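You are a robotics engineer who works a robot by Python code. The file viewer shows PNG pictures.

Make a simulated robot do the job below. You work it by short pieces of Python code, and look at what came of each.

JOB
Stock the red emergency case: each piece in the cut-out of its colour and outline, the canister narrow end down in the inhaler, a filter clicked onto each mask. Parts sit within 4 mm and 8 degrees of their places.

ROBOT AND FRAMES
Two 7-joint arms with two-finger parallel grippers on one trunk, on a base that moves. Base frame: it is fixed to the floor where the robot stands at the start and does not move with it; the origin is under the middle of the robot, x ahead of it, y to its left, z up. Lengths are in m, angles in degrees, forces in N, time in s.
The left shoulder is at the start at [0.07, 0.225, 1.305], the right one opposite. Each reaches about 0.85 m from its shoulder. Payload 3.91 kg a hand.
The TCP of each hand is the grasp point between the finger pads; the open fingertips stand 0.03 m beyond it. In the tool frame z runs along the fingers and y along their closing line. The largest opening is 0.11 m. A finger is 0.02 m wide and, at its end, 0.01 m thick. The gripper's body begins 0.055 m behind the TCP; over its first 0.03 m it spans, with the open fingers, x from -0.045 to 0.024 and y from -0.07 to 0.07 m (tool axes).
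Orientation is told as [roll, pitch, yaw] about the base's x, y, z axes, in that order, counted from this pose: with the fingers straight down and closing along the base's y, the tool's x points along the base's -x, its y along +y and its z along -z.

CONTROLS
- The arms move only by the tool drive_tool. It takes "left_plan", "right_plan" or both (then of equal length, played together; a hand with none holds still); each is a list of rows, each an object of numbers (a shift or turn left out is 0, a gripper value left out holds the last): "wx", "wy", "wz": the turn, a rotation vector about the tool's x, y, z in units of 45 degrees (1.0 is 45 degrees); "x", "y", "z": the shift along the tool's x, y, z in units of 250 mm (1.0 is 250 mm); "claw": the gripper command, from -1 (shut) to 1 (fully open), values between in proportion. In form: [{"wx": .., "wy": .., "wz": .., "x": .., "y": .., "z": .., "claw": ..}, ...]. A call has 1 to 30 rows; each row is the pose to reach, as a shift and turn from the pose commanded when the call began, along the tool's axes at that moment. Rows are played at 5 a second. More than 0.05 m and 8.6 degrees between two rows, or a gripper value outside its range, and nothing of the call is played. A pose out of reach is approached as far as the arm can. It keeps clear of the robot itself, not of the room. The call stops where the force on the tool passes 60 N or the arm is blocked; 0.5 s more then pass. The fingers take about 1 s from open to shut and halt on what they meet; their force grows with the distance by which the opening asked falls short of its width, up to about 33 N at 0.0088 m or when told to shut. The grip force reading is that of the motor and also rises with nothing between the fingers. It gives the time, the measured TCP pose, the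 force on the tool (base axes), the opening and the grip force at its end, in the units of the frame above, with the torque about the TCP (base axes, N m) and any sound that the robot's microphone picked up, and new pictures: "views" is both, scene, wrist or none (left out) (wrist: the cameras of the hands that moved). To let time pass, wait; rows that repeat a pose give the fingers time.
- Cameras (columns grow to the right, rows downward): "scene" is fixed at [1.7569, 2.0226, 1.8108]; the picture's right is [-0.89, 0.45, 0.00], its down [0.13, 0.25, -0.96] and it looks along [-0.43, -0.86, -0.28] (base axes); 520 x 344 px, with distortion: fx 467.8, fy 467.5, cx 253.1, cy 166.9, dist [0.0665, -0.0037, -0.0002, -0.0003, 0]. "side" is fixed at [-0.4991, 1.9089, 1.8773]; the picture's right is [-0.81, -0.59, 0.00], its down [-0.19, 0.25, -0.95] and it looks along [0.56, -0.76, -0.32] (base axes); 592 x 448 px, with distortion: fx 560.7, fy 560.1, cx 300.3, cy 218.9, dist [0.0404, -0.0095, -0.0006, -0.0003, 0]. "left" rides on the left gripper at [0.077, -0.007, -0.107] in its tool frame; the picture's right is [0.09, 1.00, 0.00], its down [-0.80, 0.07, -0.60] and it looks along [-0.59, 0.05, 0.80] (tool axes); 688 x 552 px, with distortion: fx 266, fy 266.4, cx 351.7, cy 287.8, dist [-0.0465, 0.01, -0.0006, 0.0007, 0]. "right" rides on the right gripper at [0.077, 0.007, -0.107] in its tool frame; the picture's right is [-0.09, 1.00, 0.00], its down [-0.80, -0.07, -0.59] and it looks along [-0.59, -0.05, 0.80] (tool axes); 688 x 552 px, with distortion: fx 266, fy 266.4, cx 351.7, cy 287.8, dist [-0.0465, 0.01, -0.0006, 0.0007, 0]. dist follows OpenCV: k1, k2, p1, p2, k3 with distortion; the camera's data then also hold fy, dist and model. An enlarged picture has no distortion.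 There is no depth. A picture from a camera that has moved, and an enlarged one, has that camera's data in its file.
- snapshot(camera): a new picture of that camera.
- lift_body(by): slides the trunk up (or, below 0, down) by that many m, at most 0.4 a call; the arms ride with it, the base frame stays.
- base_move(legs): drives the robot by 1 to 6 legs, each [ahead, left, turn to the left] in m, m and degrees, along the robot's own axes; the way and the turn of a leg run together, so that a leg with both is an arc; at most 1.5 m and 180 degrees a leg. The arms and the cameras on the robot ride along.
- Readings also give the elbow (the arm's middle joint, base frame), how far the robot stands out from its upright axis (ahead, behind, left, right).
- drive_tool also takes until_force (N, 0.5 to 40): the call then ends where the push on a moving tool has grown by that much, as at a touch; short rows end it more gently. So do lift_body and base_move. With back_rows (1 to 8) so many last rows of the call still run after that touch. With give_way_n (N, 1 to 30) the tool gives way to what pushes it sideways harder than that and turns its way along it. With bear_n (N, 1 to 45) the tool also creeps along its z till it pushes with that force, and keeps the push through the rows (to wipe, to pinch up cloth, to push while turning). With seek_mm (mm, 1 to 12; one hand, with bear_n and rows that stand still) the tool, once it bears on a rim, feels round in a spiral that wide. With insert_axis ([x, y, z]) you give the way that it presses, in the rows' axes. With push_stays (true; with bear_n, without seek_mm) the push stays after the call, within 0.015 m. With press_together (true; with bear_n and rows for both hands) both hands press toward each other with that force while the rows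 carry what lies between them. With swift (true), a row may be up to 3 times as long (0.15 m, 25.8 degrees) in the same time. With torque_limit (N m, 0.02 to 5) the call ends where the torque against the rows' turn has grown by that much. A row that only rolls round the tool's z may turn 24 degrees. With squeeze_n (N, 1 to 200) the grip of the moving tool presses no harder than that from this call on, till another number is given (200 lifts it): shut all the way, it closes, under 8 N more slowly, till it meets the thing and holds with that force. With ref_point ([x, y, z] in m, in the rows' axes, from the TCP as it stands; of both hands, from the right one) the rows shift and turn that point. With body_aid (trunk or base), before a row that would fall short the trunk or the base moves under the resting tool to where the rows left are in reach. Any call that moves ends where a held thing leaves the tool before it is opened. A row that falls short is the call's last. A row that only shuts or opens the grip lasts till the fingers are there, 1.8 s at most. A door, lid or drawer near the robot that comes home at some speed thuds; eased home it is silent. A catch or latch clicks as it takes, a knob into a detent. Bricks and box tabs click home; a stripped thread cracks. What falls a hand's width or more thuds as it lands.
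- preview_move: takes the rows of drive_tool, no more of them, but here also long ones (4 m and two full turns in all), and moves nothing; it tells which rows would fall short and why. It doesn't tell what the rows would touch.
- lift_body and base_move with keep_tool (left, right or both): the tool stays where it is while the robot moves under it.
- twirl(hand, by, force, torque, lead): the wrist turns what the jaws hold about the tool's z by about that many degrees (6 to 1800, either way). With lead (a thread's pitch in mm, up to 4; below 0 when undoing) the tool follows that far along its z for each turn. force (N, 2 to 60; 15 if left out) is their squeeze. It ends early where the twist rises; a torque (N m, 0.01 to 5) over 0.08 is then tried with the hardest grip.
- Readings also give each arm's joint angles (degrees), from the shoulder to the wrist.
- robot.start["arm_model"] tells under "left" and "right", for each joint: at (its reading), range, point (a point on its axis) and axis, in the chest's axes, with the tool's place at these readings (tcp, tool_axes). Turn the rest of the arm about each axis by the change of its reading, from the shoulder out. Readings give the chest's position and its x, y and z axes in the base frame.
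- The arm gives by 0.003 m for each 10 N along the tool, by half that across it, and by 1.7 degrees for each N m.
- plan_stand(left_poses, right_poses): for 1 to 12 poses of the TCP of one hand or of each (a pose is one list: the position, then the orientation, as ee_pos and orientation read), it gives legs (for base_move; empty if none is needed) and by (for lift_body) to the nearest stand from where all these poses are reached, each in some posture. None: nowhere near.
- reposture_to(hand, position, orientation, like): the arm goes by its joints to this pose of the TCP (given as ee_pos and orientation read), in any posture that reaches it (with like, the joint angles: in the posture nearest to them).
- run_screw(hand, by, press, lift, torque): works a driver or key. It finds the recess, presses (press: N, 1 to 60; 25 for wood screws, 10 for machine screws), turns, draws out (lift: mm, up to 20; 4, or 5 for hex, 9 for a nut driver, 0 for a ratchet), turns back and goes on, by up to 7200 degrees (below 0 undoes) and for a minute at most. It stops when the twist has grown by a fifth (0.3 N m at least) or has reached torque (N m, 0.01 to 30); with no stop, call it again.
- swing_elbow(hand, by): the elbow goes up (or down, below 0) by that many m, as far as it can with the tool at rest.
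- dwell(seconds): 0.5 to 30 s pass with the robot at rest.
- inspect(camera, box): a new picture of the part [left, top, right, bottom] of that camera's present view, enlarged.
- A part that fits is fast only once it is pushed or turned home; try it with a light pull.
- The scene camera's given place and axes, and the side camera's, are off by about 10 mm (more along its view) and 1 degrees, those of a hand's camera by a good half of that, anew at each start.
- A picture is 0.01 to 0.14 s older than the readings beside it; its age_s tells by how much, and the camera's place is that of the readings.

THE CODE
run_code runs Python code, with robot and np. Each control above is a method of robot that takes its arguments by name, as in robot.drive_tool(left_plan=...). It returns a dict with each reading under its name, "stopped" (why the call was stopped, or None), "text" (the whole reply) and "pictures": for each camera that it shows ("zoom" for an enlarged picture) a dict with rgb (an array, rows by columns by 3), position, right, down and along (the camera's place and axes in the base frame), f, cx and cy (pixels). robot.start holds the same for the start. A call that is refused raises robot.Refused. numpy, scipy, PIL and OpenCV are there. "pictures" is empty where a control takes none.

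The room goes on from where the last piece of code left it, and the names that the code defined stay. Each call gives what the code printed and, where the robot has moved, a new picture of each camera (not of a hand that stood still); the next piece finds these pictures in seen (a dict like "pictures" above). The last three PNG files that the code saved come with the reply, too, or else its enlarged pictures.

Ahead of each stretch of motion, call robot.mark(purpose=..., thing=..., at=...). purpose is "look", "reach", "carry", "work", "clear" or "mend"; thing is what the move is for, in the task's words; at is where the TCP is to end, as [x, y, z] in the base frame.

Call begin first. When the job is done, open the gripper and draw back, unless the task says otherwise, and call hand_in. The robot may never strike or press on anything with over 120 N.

Request:
begin()

```text
The code runs in /workdir/runs/start0.
t: 0.0
left_ee_pos: [0.3786, 0.2794, 1.1363]
left_orientation: [-0.2, 0.2, 0.0]
left_contact_force: [0.8, 0.8, -0.8]
left_torque: [0.02, 0.02, 0.01]
left_finger_gap: 0.11
left_grasp_force: 0.0
left_joint angles: [-21.1, 127.1, 29.0, 128.8, -68.9, 27.7, 150.3]
left_elbow: [0.1549, 0.46, 1.4747]
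right_ee_pos: [0.4432, -0.0108, 1.1413]
right_orientation: [-0.1, 0.0, 0.0]
right_contact_force: [0.2, 0.4, -0.6]
right_torque: [-0.02, 0.03, 0.05]
right_finger_gap: 0.1101
right_grasp_force: 0.2
right_joint angles: [140.8, 5.1, -130.2, 104.4, -44.6, 41.0, -172.1]
right_elbow: [0.27, -0.2373, 1.5309]
trunk travel left (down, up): [-0.8, 0.14]
robot x, y, heading: [0.0004, -0.0027, 0.1]
stands out: [0.489, 0.265, 0.54, 0.305]
chest position: [0.0054, 0.0009, 1.3044]
chest axes: [[1.0, 0.0, -0.0035], [0.0, 1.0, -0.0014], [0.0035, 0.0014, 1.0]]
at 0 s; pictures: scene, right, left, side
```

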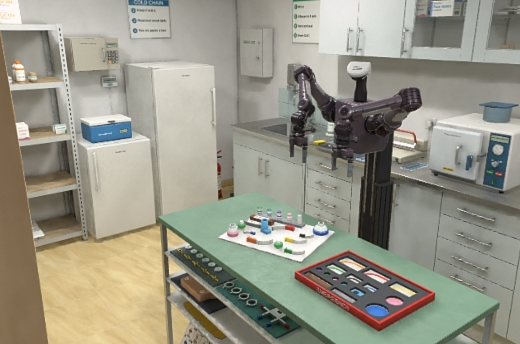

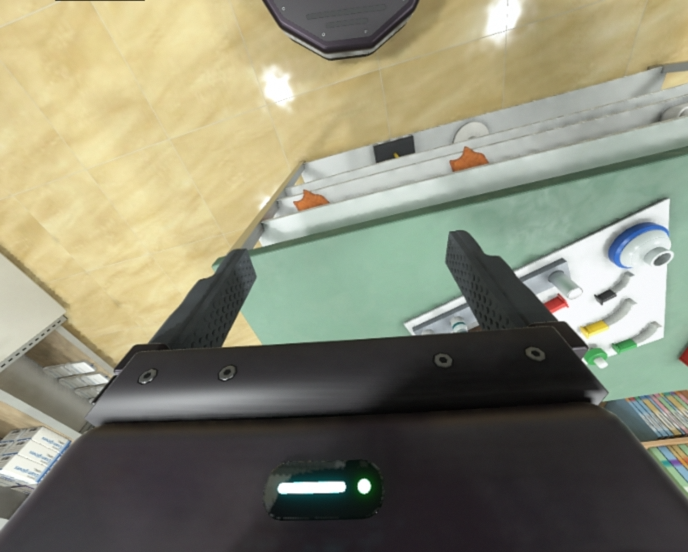

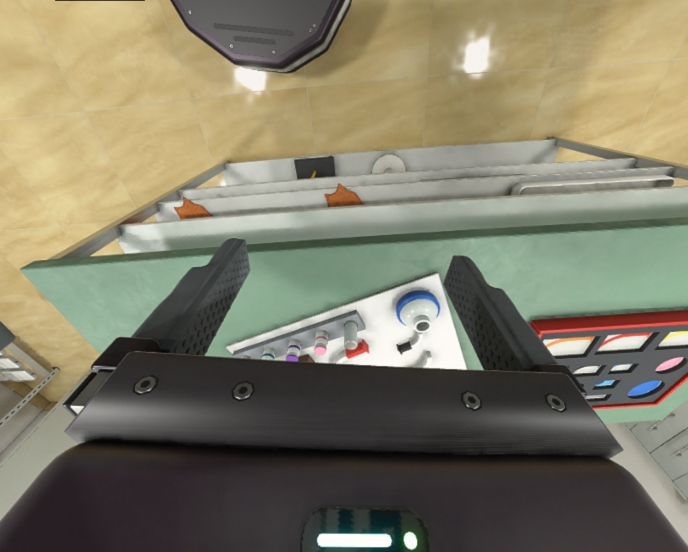

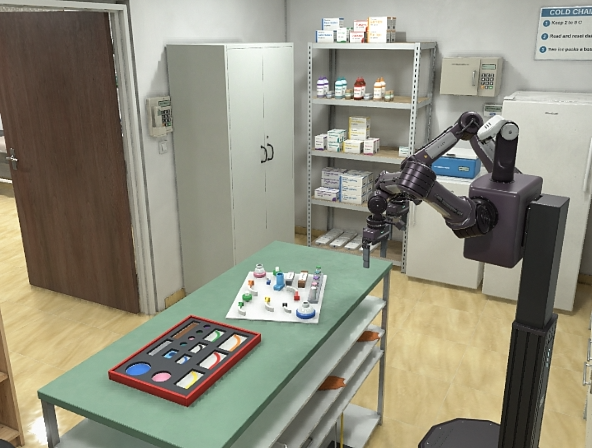

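```python
from PIL import Image
import cv2
print(robot.start.keys())
for k,v in robot.start['pictures'].items():
    print(k,{a:(b if a!='rgb' else b.shape) for a,b in v.items()})
def save(p,name):
    Image.fromarray(p['rgb'] if isinstance(p,dict) else p).save(name)
z1=robot.inspect(camera='scene',box=[210,195,345,275])['pictures']['zoom']
z2=robot.inspect(camera='side',box=[220,250,335,335])['pictures']['zoom']
z3=robot.inspect(camera='side',box=[100,305,270,415])['pictures']['zoom']
for z in (z1,z2,z3): print({a:(b if a!='rgb' else b.shape) for a,b in z.items()})
save(z1,'z1.png');save(z2,'z2.png');save(z3,'z3.png')
print(robot.start['arm_model'])
```

```text
dict_keys(['stopped', 'text', 't', 'left_ee_pos', 'left_orientation', 'left_contact_force', 'left_torque', 'left_finger_gap', 'left_grasp_force', 'left_joint angles', 'left_elbow', 'right_ee_pos', 'right_orientation', 'right_contact_force', 'right_torque', 'right_finger_gap', 'right_grasp_force', 'right_joint angles', 'right_elbow', 'trunk travel left (down, up)', 'robot x, y, heading', 'stands out', 'chest position', 'chest axes', 'pictures', 'arm_model'])
scene {'position': array([1.7569, 2.0226, 1.8108]), 'right': array([-0.8915,  0.4531,  0.    ]), 'down': array([ 0.1266,  0.2491, -0.9602]), 'along': array([-0.435 , -0.8559, -0.2795]), 'f': 467.8, 'cx': 253.1, 'cy': 166.9, 'fy': 467.5, 'dist': array([ 0.0665, -0.0037, -0.0002, -0.0003,  0.    ]), 'model': 'radial', 'age_s': 0.029, 'rgb': (344, 520, 3)}
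right {'position': array([ 0.3657, -0.0048,  1.2491]), 'right': array([ 0.0864,  0.9962, -0.0011]), 'down': array([ 0.8006, -0.0687,  0.5952]), 'along': array([ 0.593 , -0.0524, -0.8035]), 'f': 266.0, 'cx': 351.7, 'cy': 287.8, 'fy': 266.4, 'dist': array([-0.0465,  0.01  , -0.0006,  0.0007,  0.    ]), 'model': 'radial', 'age_s': 0.037, 'rgb': (552, 688, 3)}
left {'position': array([0.3012, 0.2717, 1.2437]), 'right': array([-0.0898,  0.9959, -0.0036]), 'down': array([0.8007, 0.0744, 0.5944]), 'along': array([ 0.5922,  0.0505, -0.8042]), 'f': 266.0, 'cx': 351.7, 'cy': 287.8, 'fy': 266.4, 'dist': array([-0.0465,  0.01  , -0.0006,  0.0007,  0.    ]), 'model': 'radial', 'age_s': 0.049, 'rgb': (552, 688, 3)}
side {'position': array([-0.4991,  1.9089,  1.8773]), 'right': array([-0.8052, -0.593 ,  0.    ]), 'down': array([-0.1877,  0.2548, -0.9486]), 'along': array([ 0.5625, -0.7638, -0.3165]), 'f': 560.7, 'cx': 300.3, 'cy': 218.9, 'fy': 560.1, 'dist': array([ 0.0404, -0.0095, -0.0006, -0.0003,  0.    ]), 'model': 'radial', 'age_s': 0.019, 'rgb': (448, 592, 3)}
{'position': array([1.7569, 2.0226, 1.8108]), 'right': array([-0.8915,  0.4531,  0.    ]), 'down': array([ 0.1266,  0.2491, -0.9602]), 'along': array([-0.435 , -0.8559, -0.2795]), 'f': 1806.0, 'cx': 166.1, 'cy': -89.0, 'age_s': 0.029, 'rgb': (347, 520, 3)}
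{'position': array([-0.4991,  1.9089,  1.8773]), 'right': array([-0.8052, -0.593 ,  0.    ]), 'down': array([-0.1877,  0.2548, -0.9486]), 'along': array([ 0.5625, -0.7638, -0.3165]), 'f': 2889.5, 'cx': 413.2, 'cy': -154.1, 'age_s': 0.019, 'rgb': (450, 592, 3)}
{'position': array([-0.4991,  1.9089,  1.8773]), 'right': array([-0.8052, -0.593 ,  0.    ]), 'down': array([-0.1877,  0.2548, -0.9486]), 'along': array([ 0.5625, -0.7638, -0.3165]), 'f': 1964.7, 'cx': 697.6, 'cy': -267.5, 'age_s': 0.019, 'rgb': (450, 592, 3)}
{'left': {'at': [-21.13, 127.08, 28.97, 128.77, -68.94, 27.68, 150.25], 'range': [[-66.0, 170.0], [-23.0, 147.0], [-147.0, 147.0], [2.0, 144.0], [-84.0, 84.0], [-115.0, 115.0], [-172.0, 172.0]], 'point': [[0.0654, 0.1532, 0.0006], [0.0654, 0.2232, 0.0007], [0.0848, 0.2949, 0.0515], [0.1491, 0.4564, 0.171], [0.3383, 0.2581, 0.0903], [0.3689, 0.2755, 0.0242], [0.3693, 0.2756, -0.0308]], 'axis': [[0.0, -1.0, -0.0014], [0.934, 0.0005, -0.3572], [-0.2153, -0.797, -0.5642], [0.2031, 0.5286, -0.8242], [-0.7661, -0.4385, -0.47], [-0.4961, 0.8683, -0.0015], [-0.0061, -0.0018, 1.0]], 'slides': [False, False, False, False, False, False, False], 'tcp': [0.3701, 0.2758, -0.1658], 'tool_axes': [[-1.0, 0.0001, -0.0061], [0.0001, 1.0, 0.0018], [0.0061, 0.0018, -1.0]]}, 'right': {'at': [140.75, 5.14, -130.18, 104.44, -44.55, 41.02, -172.14], 'range': [[-66.0, 170.0], [-23.0, 147.0], [-147.0, 147.0], [2.0, 144.0], [-84.0, 84.0], [-115.0, 115.0], [-172.0, 172.0]], 'point': [[0.0654, -0.1568, 0.0002], [0.0654, -0.2268, 0.0001], [0.1219, -0.235, 0.0697], [0.2645, -0.2388, 0.2251], [0.385, -0.0201, 0.0861], [0.4341, -0.0133, 0.0298], [0.4344, -0.0132, -0.0252]], 'axis': [[0.0, -1.0, -0.0014], [0.7766, 0.0009, -0.63], [0.6274, -0.0906, 0.7734], [-0.557, 0.6419, 0.527], [0.7433, 0.1022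, 0.6611], [-0.137, 0.9906, 0.001], [0.0062, 0.0018, -1.0]], 'slides': [False, False, False, False, False, False, False], 'tcp': [0.4353, -0.0129, -0.1602], 'tool_axes': [[-1.0, -0.0002, -0.0062], [-0.0002, 1.0, 0.0018], [0.0062, 0.0018, -1.0]]}}
at 0 s; pictures: z1.png, z2.png, z3.png
```

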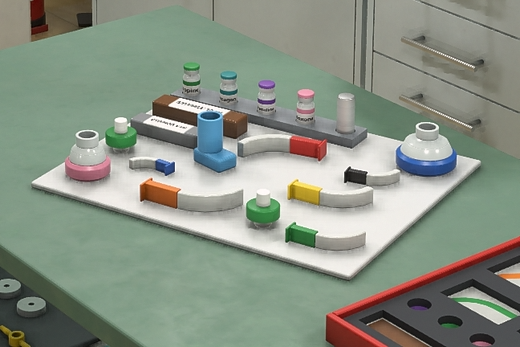

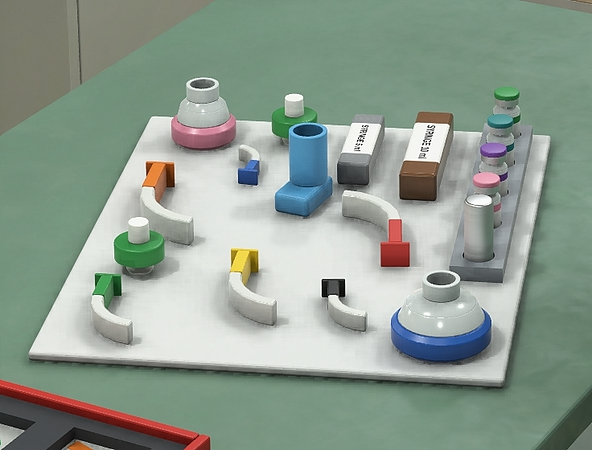

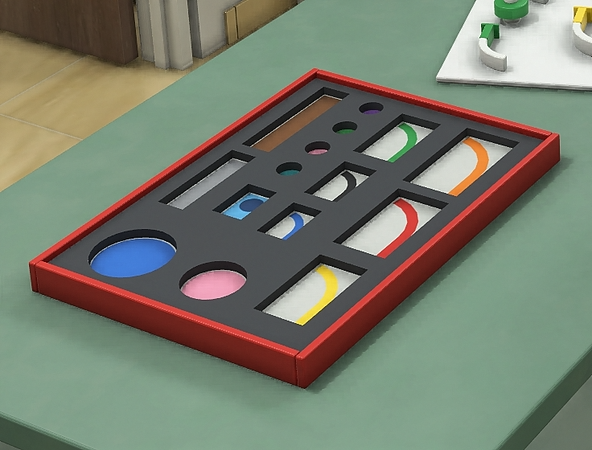

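```python
Z={}
def zoom(cam,box,name=None):
    z=robot.inspect(camera=cam,box=box)['pictures']['zoom']
    if name: Z[name]=z; save(z,name+'.png')
    return z
zoom('scene',[285,240,445,340],'s_case')
zoom('scene',[215,200,300,260],'s_a')
zoom('scene',[255,205,340,265],'s_b')
```

```text
at 0 s; pictures: s_case.png, s_a.png, s_b.png
```

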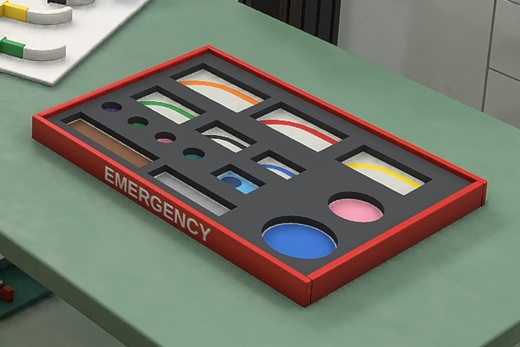

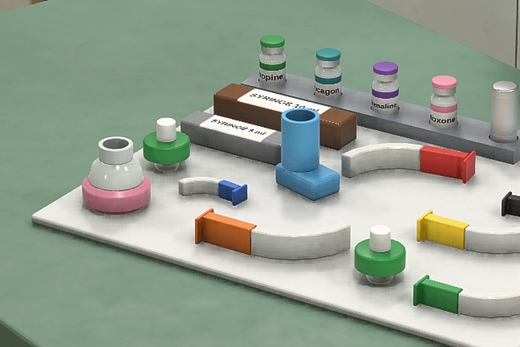

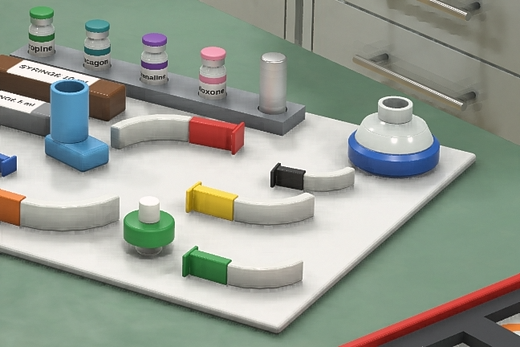

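```python
zoom('right',[480,180,688,380],'r_a')
zoom('left',[210,260,480,380],'l_a')
zoom('left',[520,290,688,420],'l_b')
```

```text
at 0 s; pictures: r_a.png, l_a.png, l_b.png
```

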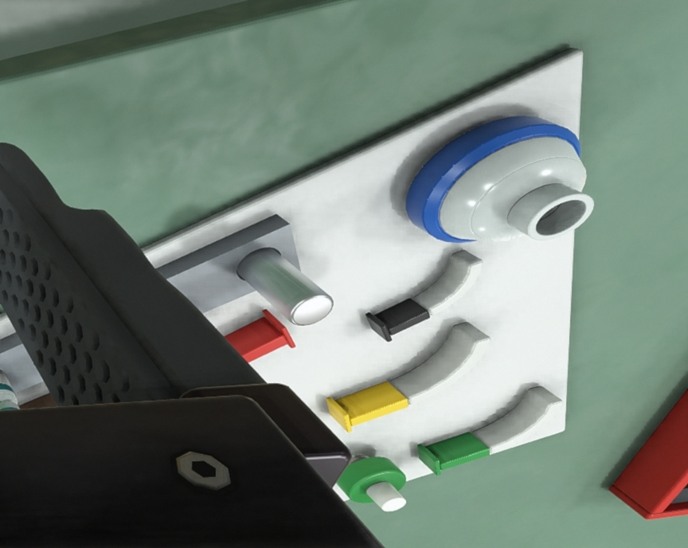

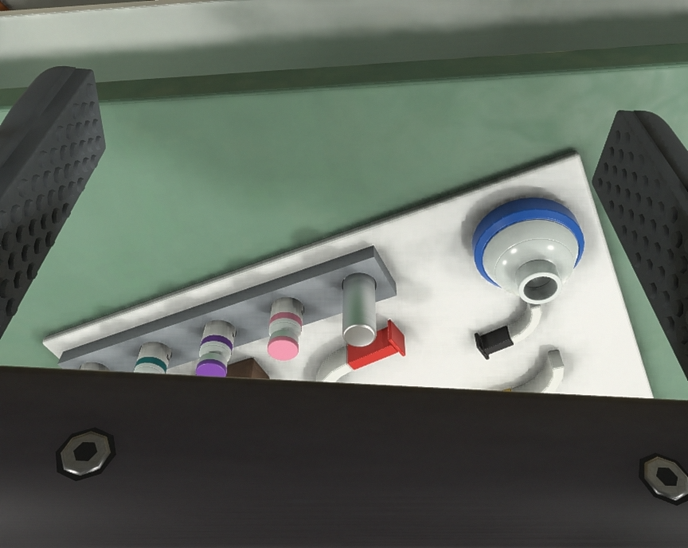

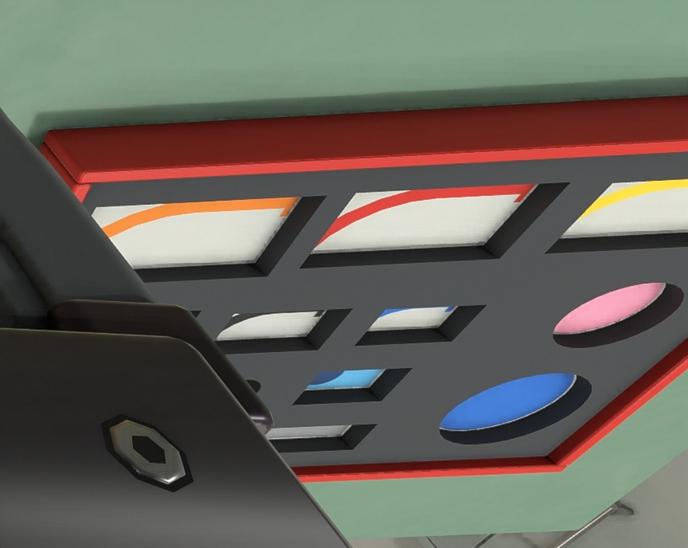

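```python
from scipy.spatial.transform import Rotation as Rot
from scipy.optimize import least_squares
np.set_printoptions(precision=4,suppress=True,linewidth=160)
def camR(p):
    R=np.stack([p['right'],p['down'],p['along']],1).astype(float)
    U,_,Vt=np.linalg.svd(R); return U@Vt
def Kd(p):
    K=np.array([[p['f'],0,p['cx']],[0,p.get('fy',p['f']),p['cy']],[0,0,1.]])
    d=np.array(p['dist'],float) if 'dist' in p else np.zeros(5)
    return K,d
def ray(p,uv):
    K,d=Kd(p)
    n=cv2.undistortPointsIter(np.array(uv,float).reshape(-1,1,2),K,d,None,None,(3,50,1e-9)).reshape(2)
    v=camR(p)@np.array([n[0],n[1],1.]); return np.array(p['position'],float),v/np.linalg.norm(v)
def proj(p,X):
    K,d=Kd(p); X=np.atleast_2d(np.array(X,float))
    Xc=(X-p['position'])@camR(p)
    uv,_=cv2.projectPoints(Xc.reshape(-1,1,3),np.zeros(3),np.zeros(3),K,d); return uv.reshape(-1,2)
def onz(p,uv,z):
    o,v=ray(p,uv); return o+v*(z-o[2])/v[2]
def tri(obs):
    A=np.zeros((3,3));b=np.zeros(3);rs=[ray(p,uv) for p,uv in obs]
    for o,v in rs:
        M=np.eye(3)-np.outer(v,v);A+=M;b+=M@o
    X=np.linalg.solve(A,b)
    return X,[round(float(np.linalg.norm(np.cross(X-o,v))),4) for o,v in rs]
print('sheet',tri([(z1,(32,185)),(z2,(152,117))]))
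print(tri([(z1,(349,274)),(z2,(29,355))]))
print(tri([(z1,(481,160)),(z2,(503,382)),(Z['r_a'],(582,51)),(Z['l_a'],(577,153))]))
print(tri([(Z['r_a'],(582,51)),(Z['l_a'],(577,153))]))
print('case')
print(tri([(Z['s_case'],(33,116)),(z3,(316,69))]))
print(tri([(Z['s_case'],(211,46)),(z3,(559,135))]))
print(tri([(Z['s_case'],(487,181)),(z3,(301,357))]))
print(tri([(Z['s_case'],(308,281)),(z3,(30,263))]))
print('can top',tri([(z1,(346,96)),(z2,(479,200)),(Z['r_a'],(312,309)),(Z['l_a'],(360,334))]))
print('blue mask top',tri([(z1,(427,127)),(z2,(441,278)),(Z['r_a'],(562,214)),(Z['l_a'],(539,288))]))
```

```text
sheet (array([1.0143, 0.2219, 0.8966]), [0.0139, 0.0139])
(array([0.8063, 0.5881, 0.8998]), [0.0164, 0.0164])
(array([0.5122, 0.4201, 0.9004]), [0.0189, 0.0173, 0.0035, 0.002])
(array([0.5148, 0.4244, 0.8936]), [0.0017, 0.0017])
case
(array([0.8905, 0.6777, 0.92  ]), [0.0137, 0.0137])
(array([0.6   , 0.6344, 0.9236]), [0.0146, 0.0146])
(array([0.5374, 1.0231, 0.9251]), [0.0135, 0.0135])
(array([0.8242, 1.0693, 0.9217]), [0.0122, 0.0122])
can top (array([0.6231, 0.2952, 0.9585]), [0.0195, 0.0149, 0.0047, 0.0034])
blue mask top (array([0.5788, 0.4022, 0.9508]), [0.018, 0.0151, 0.0053, 0.0023])
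at 0 s; pictures: none, as the robot has not moved
```

```python
P0=robot.start['pictures']
for uv in [(25,264),(130,258),(300,247),(450,238),(600,231),(680,228)]:
    print('L edge',onz(P0['left'],uv,0.89))
for uv in [(215,266),(300,243),(420,213),(560,181),(680,154)]:
    print('R edge',onz(P0['right'],uv,0.89))
for uv in [(160,217),(256,192),(499,303),(415,356)]:
    print('scene corner',onz(P0['scene'],uv,0.89))
for uv in [(38,392),(277,241),(392,260)]:
    print('side corner',onz(P0['side'],uv,0.89))
for z in (0,0.1,0.2,0.3):
    print(z,onz(P0['left'],(285,72),z),onz(P0['right'],(335,59),z), onz(P0['left'],(228,163),z),onz(P0['left'],(555,140),z))
pts={'pinkmask':((87,134),(202,84)),'filterA':((121,120),(294,98)),'filterB':((263,192),(138,223)),'inh':((210,116),(308,130)),
'vgreen':((191,66),(507,92)),'vteal':((228,74),(500,121)),'vpurple':((266,84),(493,149)),'vpink':((305,93),(486,179)),'can':((346,96),(479,200)),'bluemask':((427,127),(441,278)),
'orange':((163,187),(156,172)),'green':((303,231),(107,286)),'yellow':((307,188),(243,260)),'black':((357,173),(333,286)),'red':((306,141),(395,232)),'blue':((165,164),(248,167))}
for k,(a,b) in pts.items(): print(k,tri([(z1,a),(z2,b)]))
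zoom('side',[380,330,592,448],'base')
```

```text
L edge [ 0.5636 -0.2445  0.89  ]
L edge [ 0.5362 -0.0598  0.89  ]
L edge [0.4936 0.2104 0.89  ]
L edge [0.4586 0.4286 0.89  ]
L edge [0.4252 0.6471 0.89  ]
L edge [0.4085 0.7653 0.89  ]
R edge [ 0.5687 -0.2431  0.89  ]
R edge [ 0.541  -0.0982  0.89  ]
R edge [0.5095 0.0781 0.89  ]
R edge [0.4793 0.2618 0.89  ]
R edge [0.4564 0.405  0.89  ]
scene corner [ 1.1671 -0.193   0.89  ]
scene corner [ 0.5503 -0.3135  0.89  ]
scene corner [0.3291 1.1036 0.89  ]
scene corner [0.7988 1.1832 0.89  ]
side corner [0.9293 1.2388 0.89  ]
side corner [ 1.1428 -0.1251  0.89  ]
side corner [ 0.5679 -0.2446  0.89  ]
0 [0.2513 0.0139 0.    ] [ 0.2523 -0.0579  0.    ] [ 0.5905 -0.2521  0.    ] [0.3685 1.1327 0.    ]
0.1 [0.2553 0.0346 0.1   ] [ 0.2614 -0.0537  0.1   ] [ 0.5672 -0.21    0.1   ] [0.3631 1.0635 0.1   ]
0.2 [0.2593 0.0553 0.2   ] [ 0.2705 -0.0494  0.2   ] [ 0.544  -0.1679  0.2   ] [0.3577 0.9943 0.2   ]
0.3 [0.2633 0.0761 0.3   ] [ 0.2795 -0.0452  0.3   ] [ 0.5207 -0.1258  0.3   ] [0.3523 0.925  0.3   ]
pinkmask (array([0.9472, 0.2332, 0.9502]), [0.0161, 0.0161])
filterA (array([0.8832, 0.192 , 0.94  ]), [0.0163, 0.0163])
filterB (array([0.8297, 0.445 , 0.9397]), [0.0156, 0.0156])
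inh (array([0.8042, 0.2728, 0.9608]), [0.016, 0.016])
vgreen (array([0.7365, 0.0954, 0.9503]), [0.0171, 0.0171])
vteal (array([0.7088, 0.145 , 0.9505]), [0.0182, 0.0182])
vpurple (array([0.6814, 0.1942, 0.9503]), [0.0173, 0.0173])
vpink (array([0.6537, 0.2432, 0.9506]), [0.0173, 0.0173])
can (array([0.6253, 0.2928, 0.9597]), [0.0171, 0.0171])
bluemask (array([0.5812, 0.4021, 0.9524]), [0.0164, 0.0164])
orange (array([0.9029, 0.3428, 0.921 ]), [0.0136, 0.0136])
green (array([0.8115, 0.5009, 0.9144]), [0.0143, 0.0143])
yellow (array([0.7543, 0.4144, 0.9176]), [0.0142, 0.0142])
black (array([0.6786, 0.4024, 0.915 ]), [0.0149, 0.0149])
red (array([0.6914, 0.3092, 0.92  ]), [0.0165, 0.0165])
blue (array([0.865 , 0.2742, 0.9123]), [0.0155, 0.0155])
at 0 s; pictures: base.png
```

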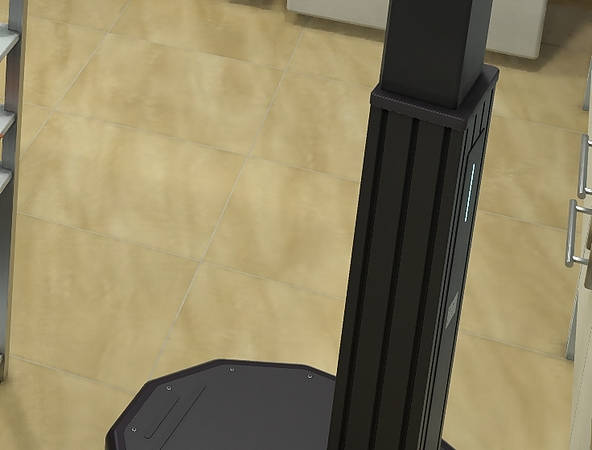

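```python
zoom('side',[170,310,268,384],'c1')
zoom('side',[140,340,238,414],'c2')
zoom('side',[104,330,202,404],'c3')
for n in ('c1','c2','c3'):
    Image.fromarray(Z[n]['rgb']).resize((1184,900),Image.BICUBIC).save(n+'.png')
    print({a:(b if a!='rgb' else b.shape) for a,b in Z[n].items()})
```

```text
{'position': array([-0.4991,  1.9089,  1.8773]), 'right': array([-0.8052, -0.593 ,  0.    ]), 'down': array([-0.1877,  0.2548, -0.9486]), 'along': array([ 0.5625, -0.7638, -0.3165]), 'f': 3400.2, 'cx': 787.3, 'cy': -550.3, 'age_s': 0.019, 'rgb': (450, 592, 3)}
{'position': array([-0.4991,  1.9089,  1.8773]), 'right': array([-0.8052, -0.593 ,  0.    ]), 'down': array([-0.1877,  0.2548, -0.9486]), 'along': array([ 0.5625, -0.7638, -0.3165]), 'f': 3403.0, 'cx': 967.9, 'cy': -731.2, 'age_s': 0.019, 'rgb': (450, 592, 3)}
{'position': array([-0.4991,  1.9089,  1.8773]), 'right': array([-0.8052, -0.593 ,  0.    ]), 'down': array([-0.1877,  0.2548, -0.9486]), 'along': array([ 0.5625, -0.7638, -0.3165]), 'f': 3411.7, 'cx': 1186.9, 'cy': -672.4, 'age_s': 0.019, 'rgb': (450, 592, 3)}
at 0 s; pictures: c1.png, c2.png, c3.png
```

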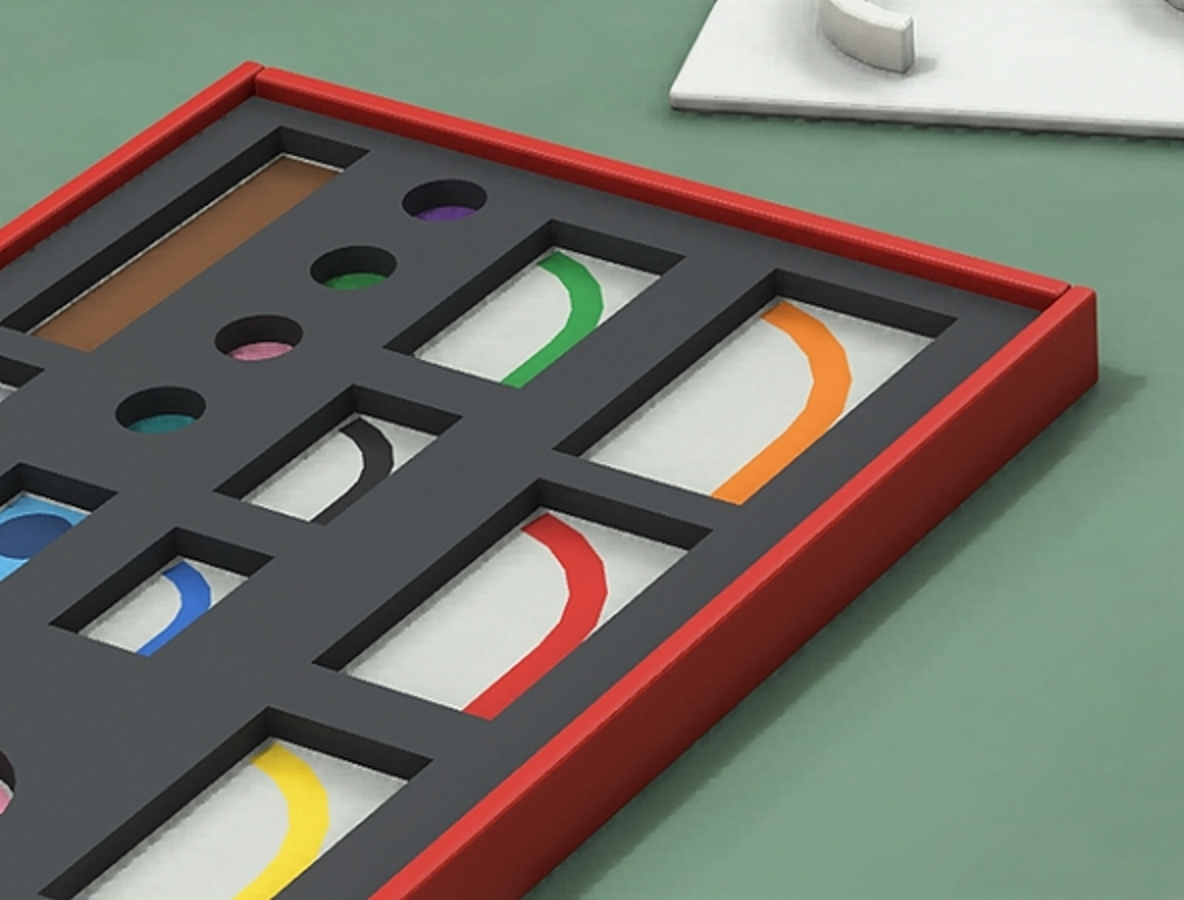

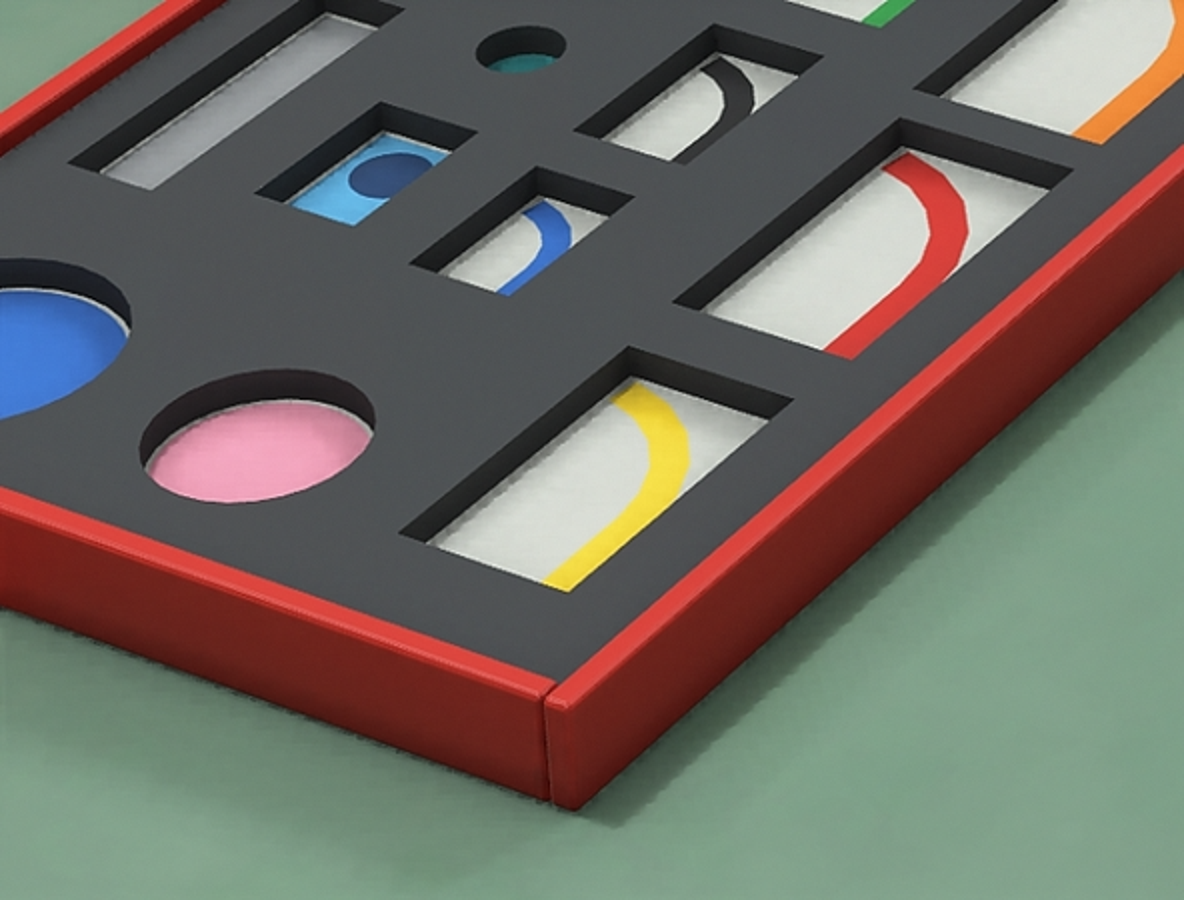

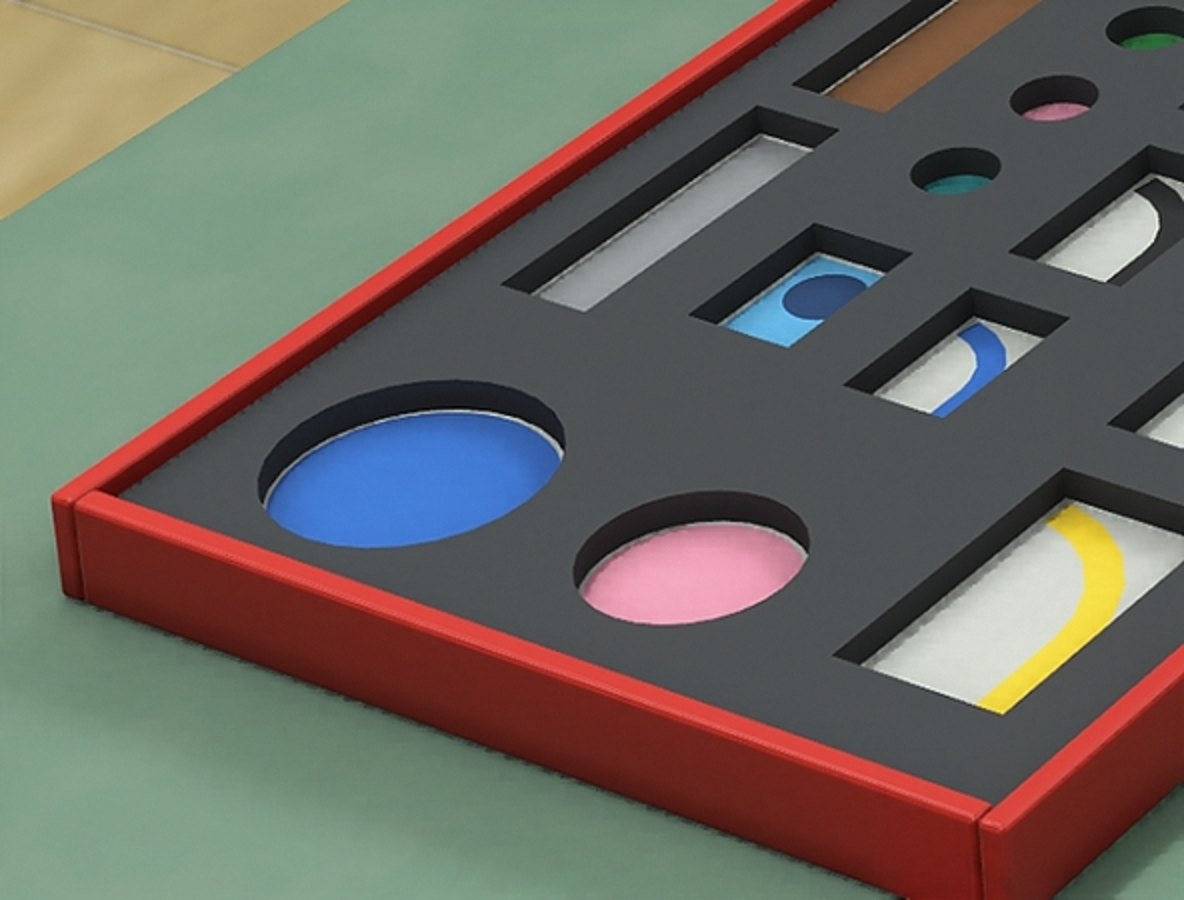

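```python
def big(n,s=2):
    im=Image.fromarray(Z[n]['rgb']); im.resize((im.width*s,im.height*s),Image.BICUBIC).save(n+'.png')
zoom('side',[236,256,334,330],'p1');big('p1')
zoom('side',[218,256,316,330],'p2');big('p2')
zoom('scene',[212,202,299,260],'p3');big('p3')
```

```text
at 0 s; pictures: p1.png, p2.png, p3.png
```

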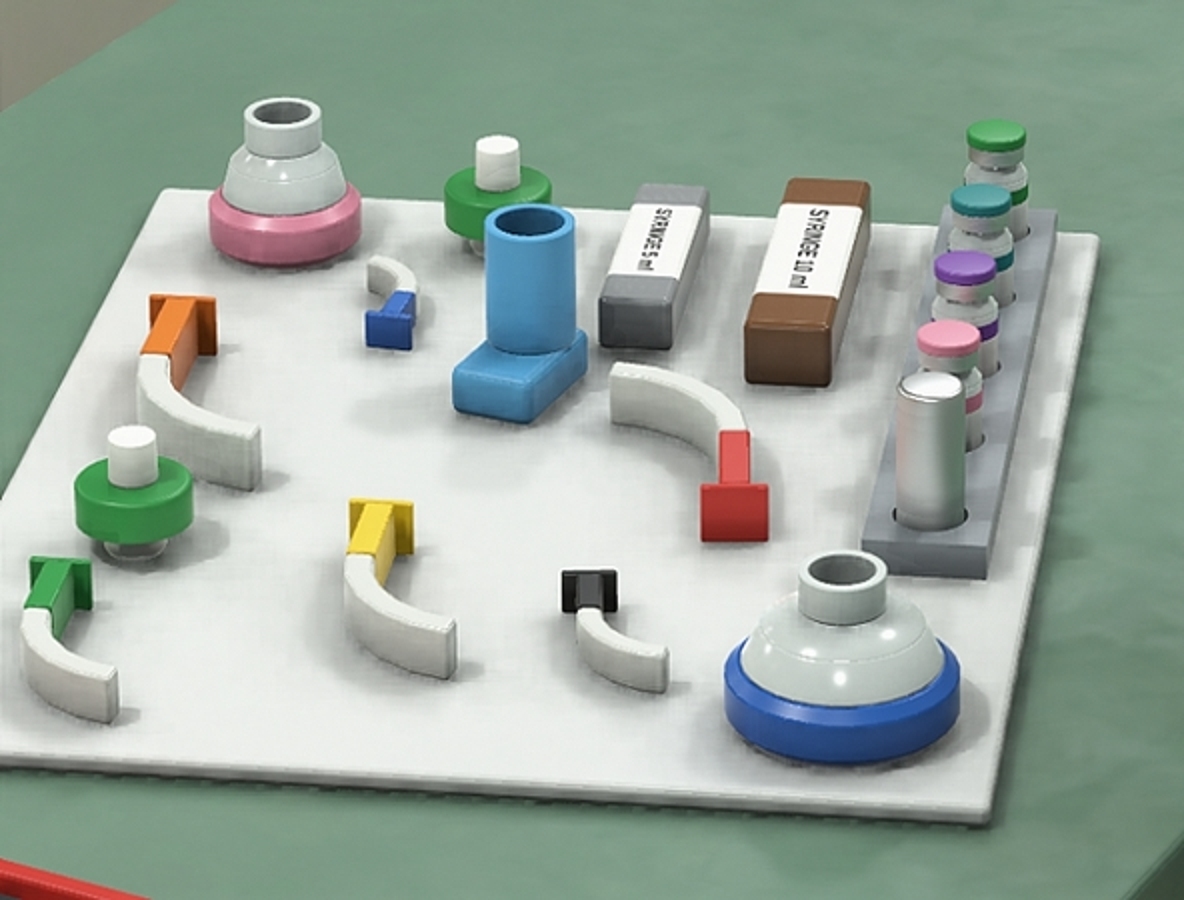

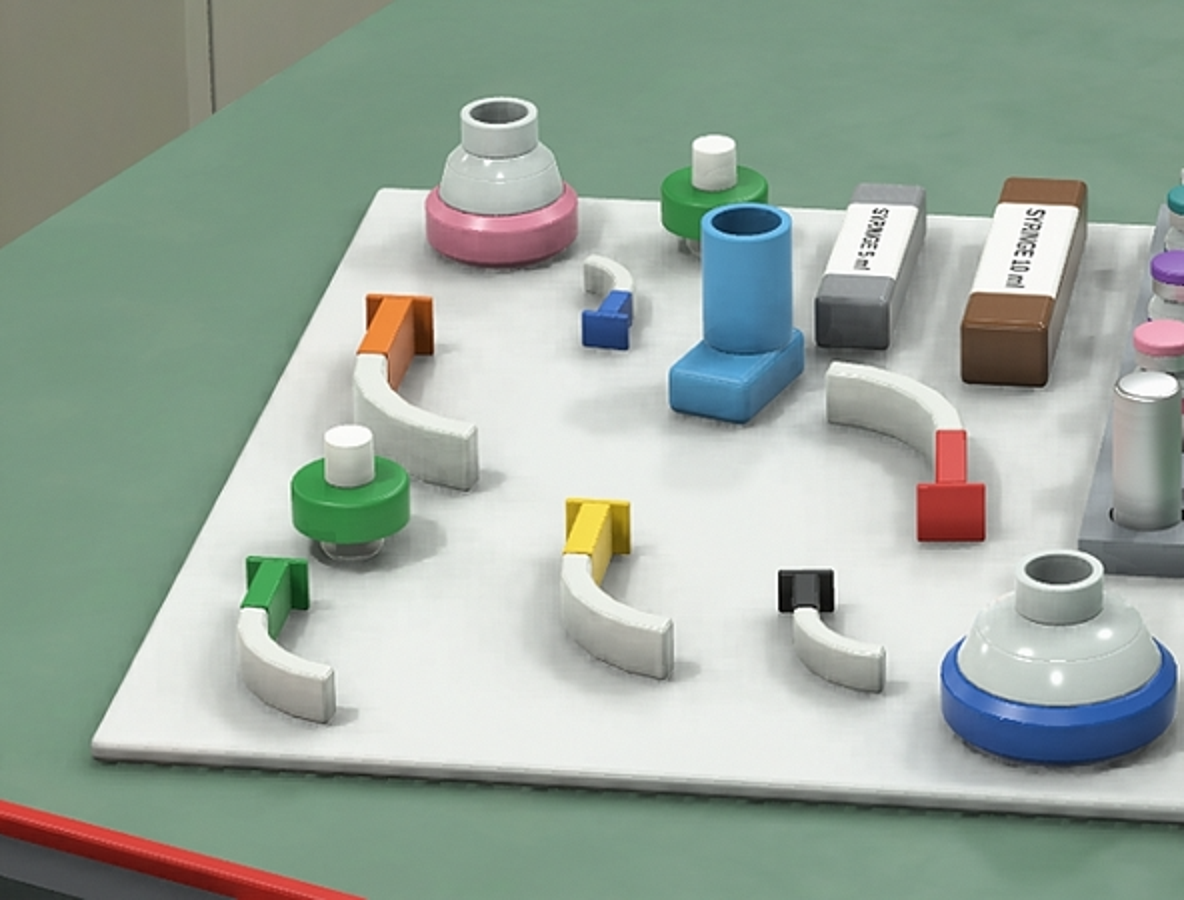

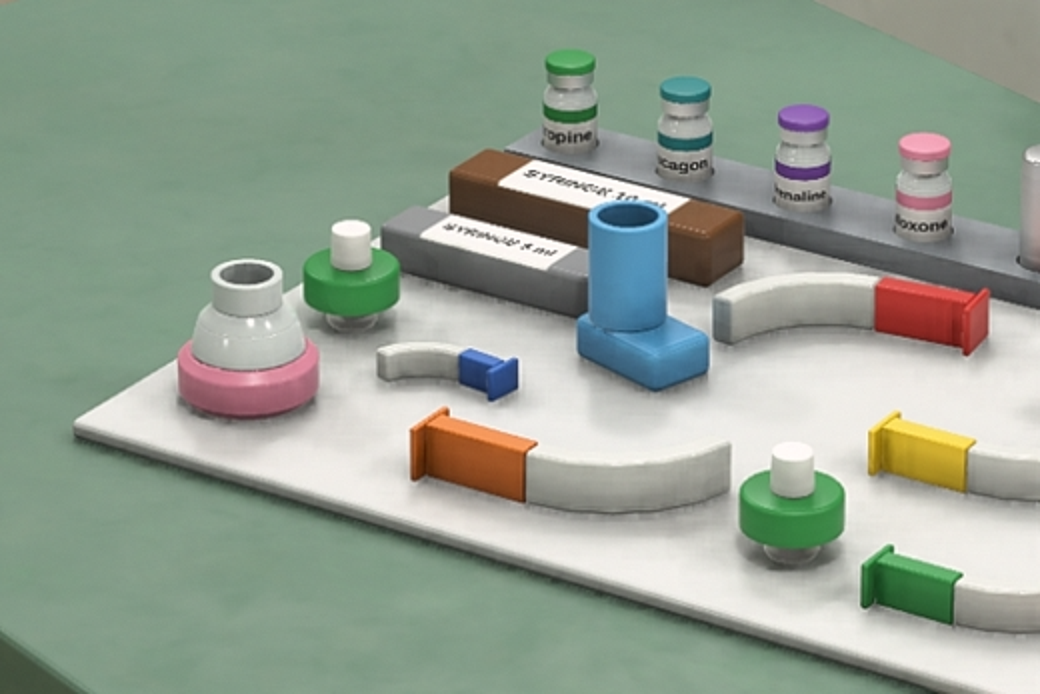

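```python
zoom('scene',[252,208,339,266],'p4');big('p4')
zoom('scene',[290,246,377,304],'c4');big('c4')
zoom('scene',[352,274,439,332],'c5');big('c5')
```

```text
at 0 s; pictures: p4.png, c4.png, c5.png
```

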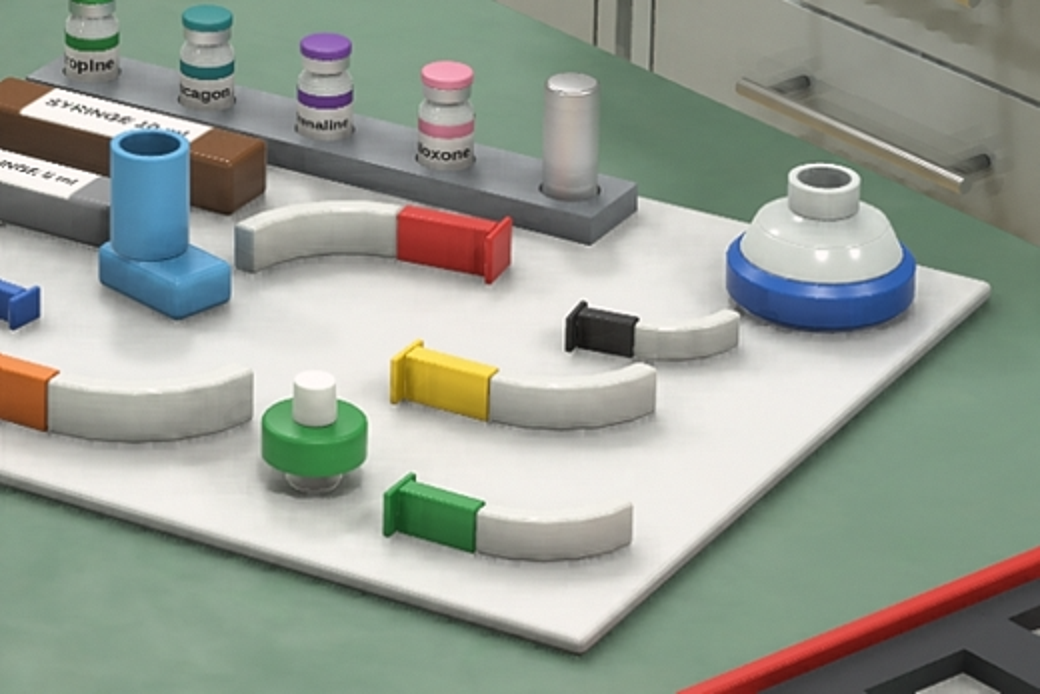

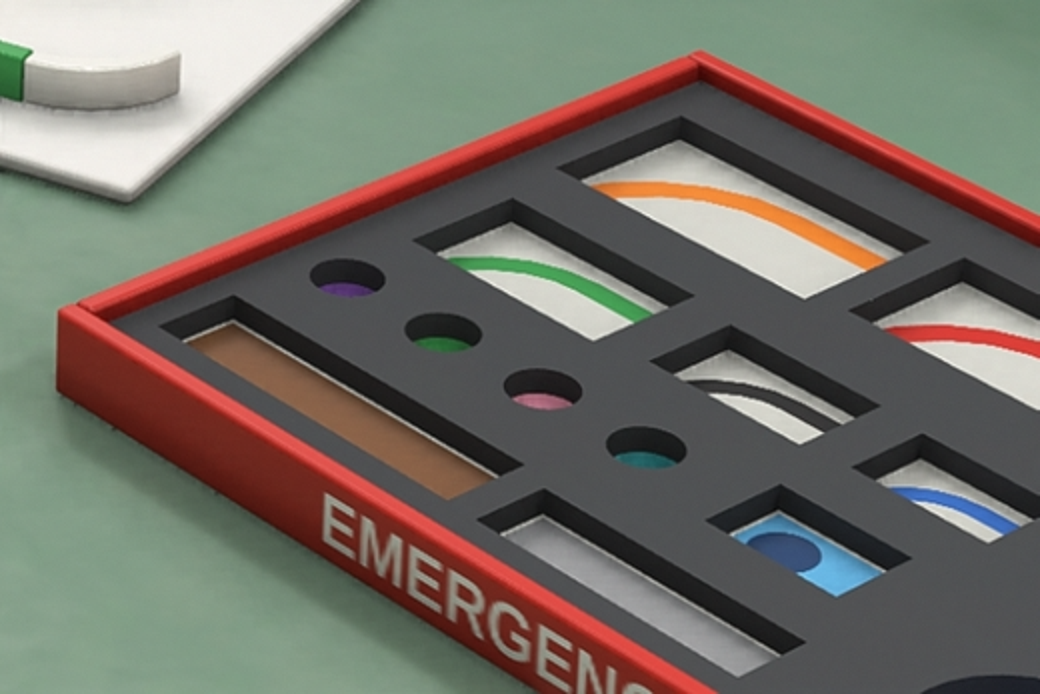

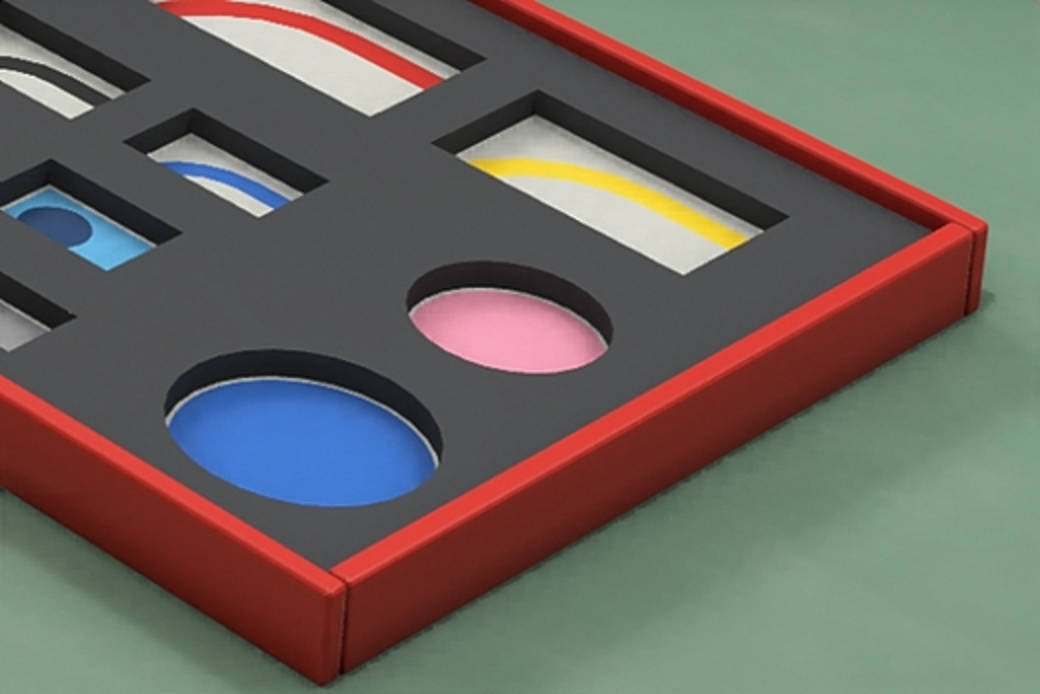

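```python
zoom('scene',[280,118,367,176],'g1');big('g1')
zoom('side',[335,205,433,279],'g2');big('g2')
zoom('left',[150,220,540,420],'g3');big('g3')
```

```text
at 0 s; pictures: g1.png, g2.png, g3.png
```

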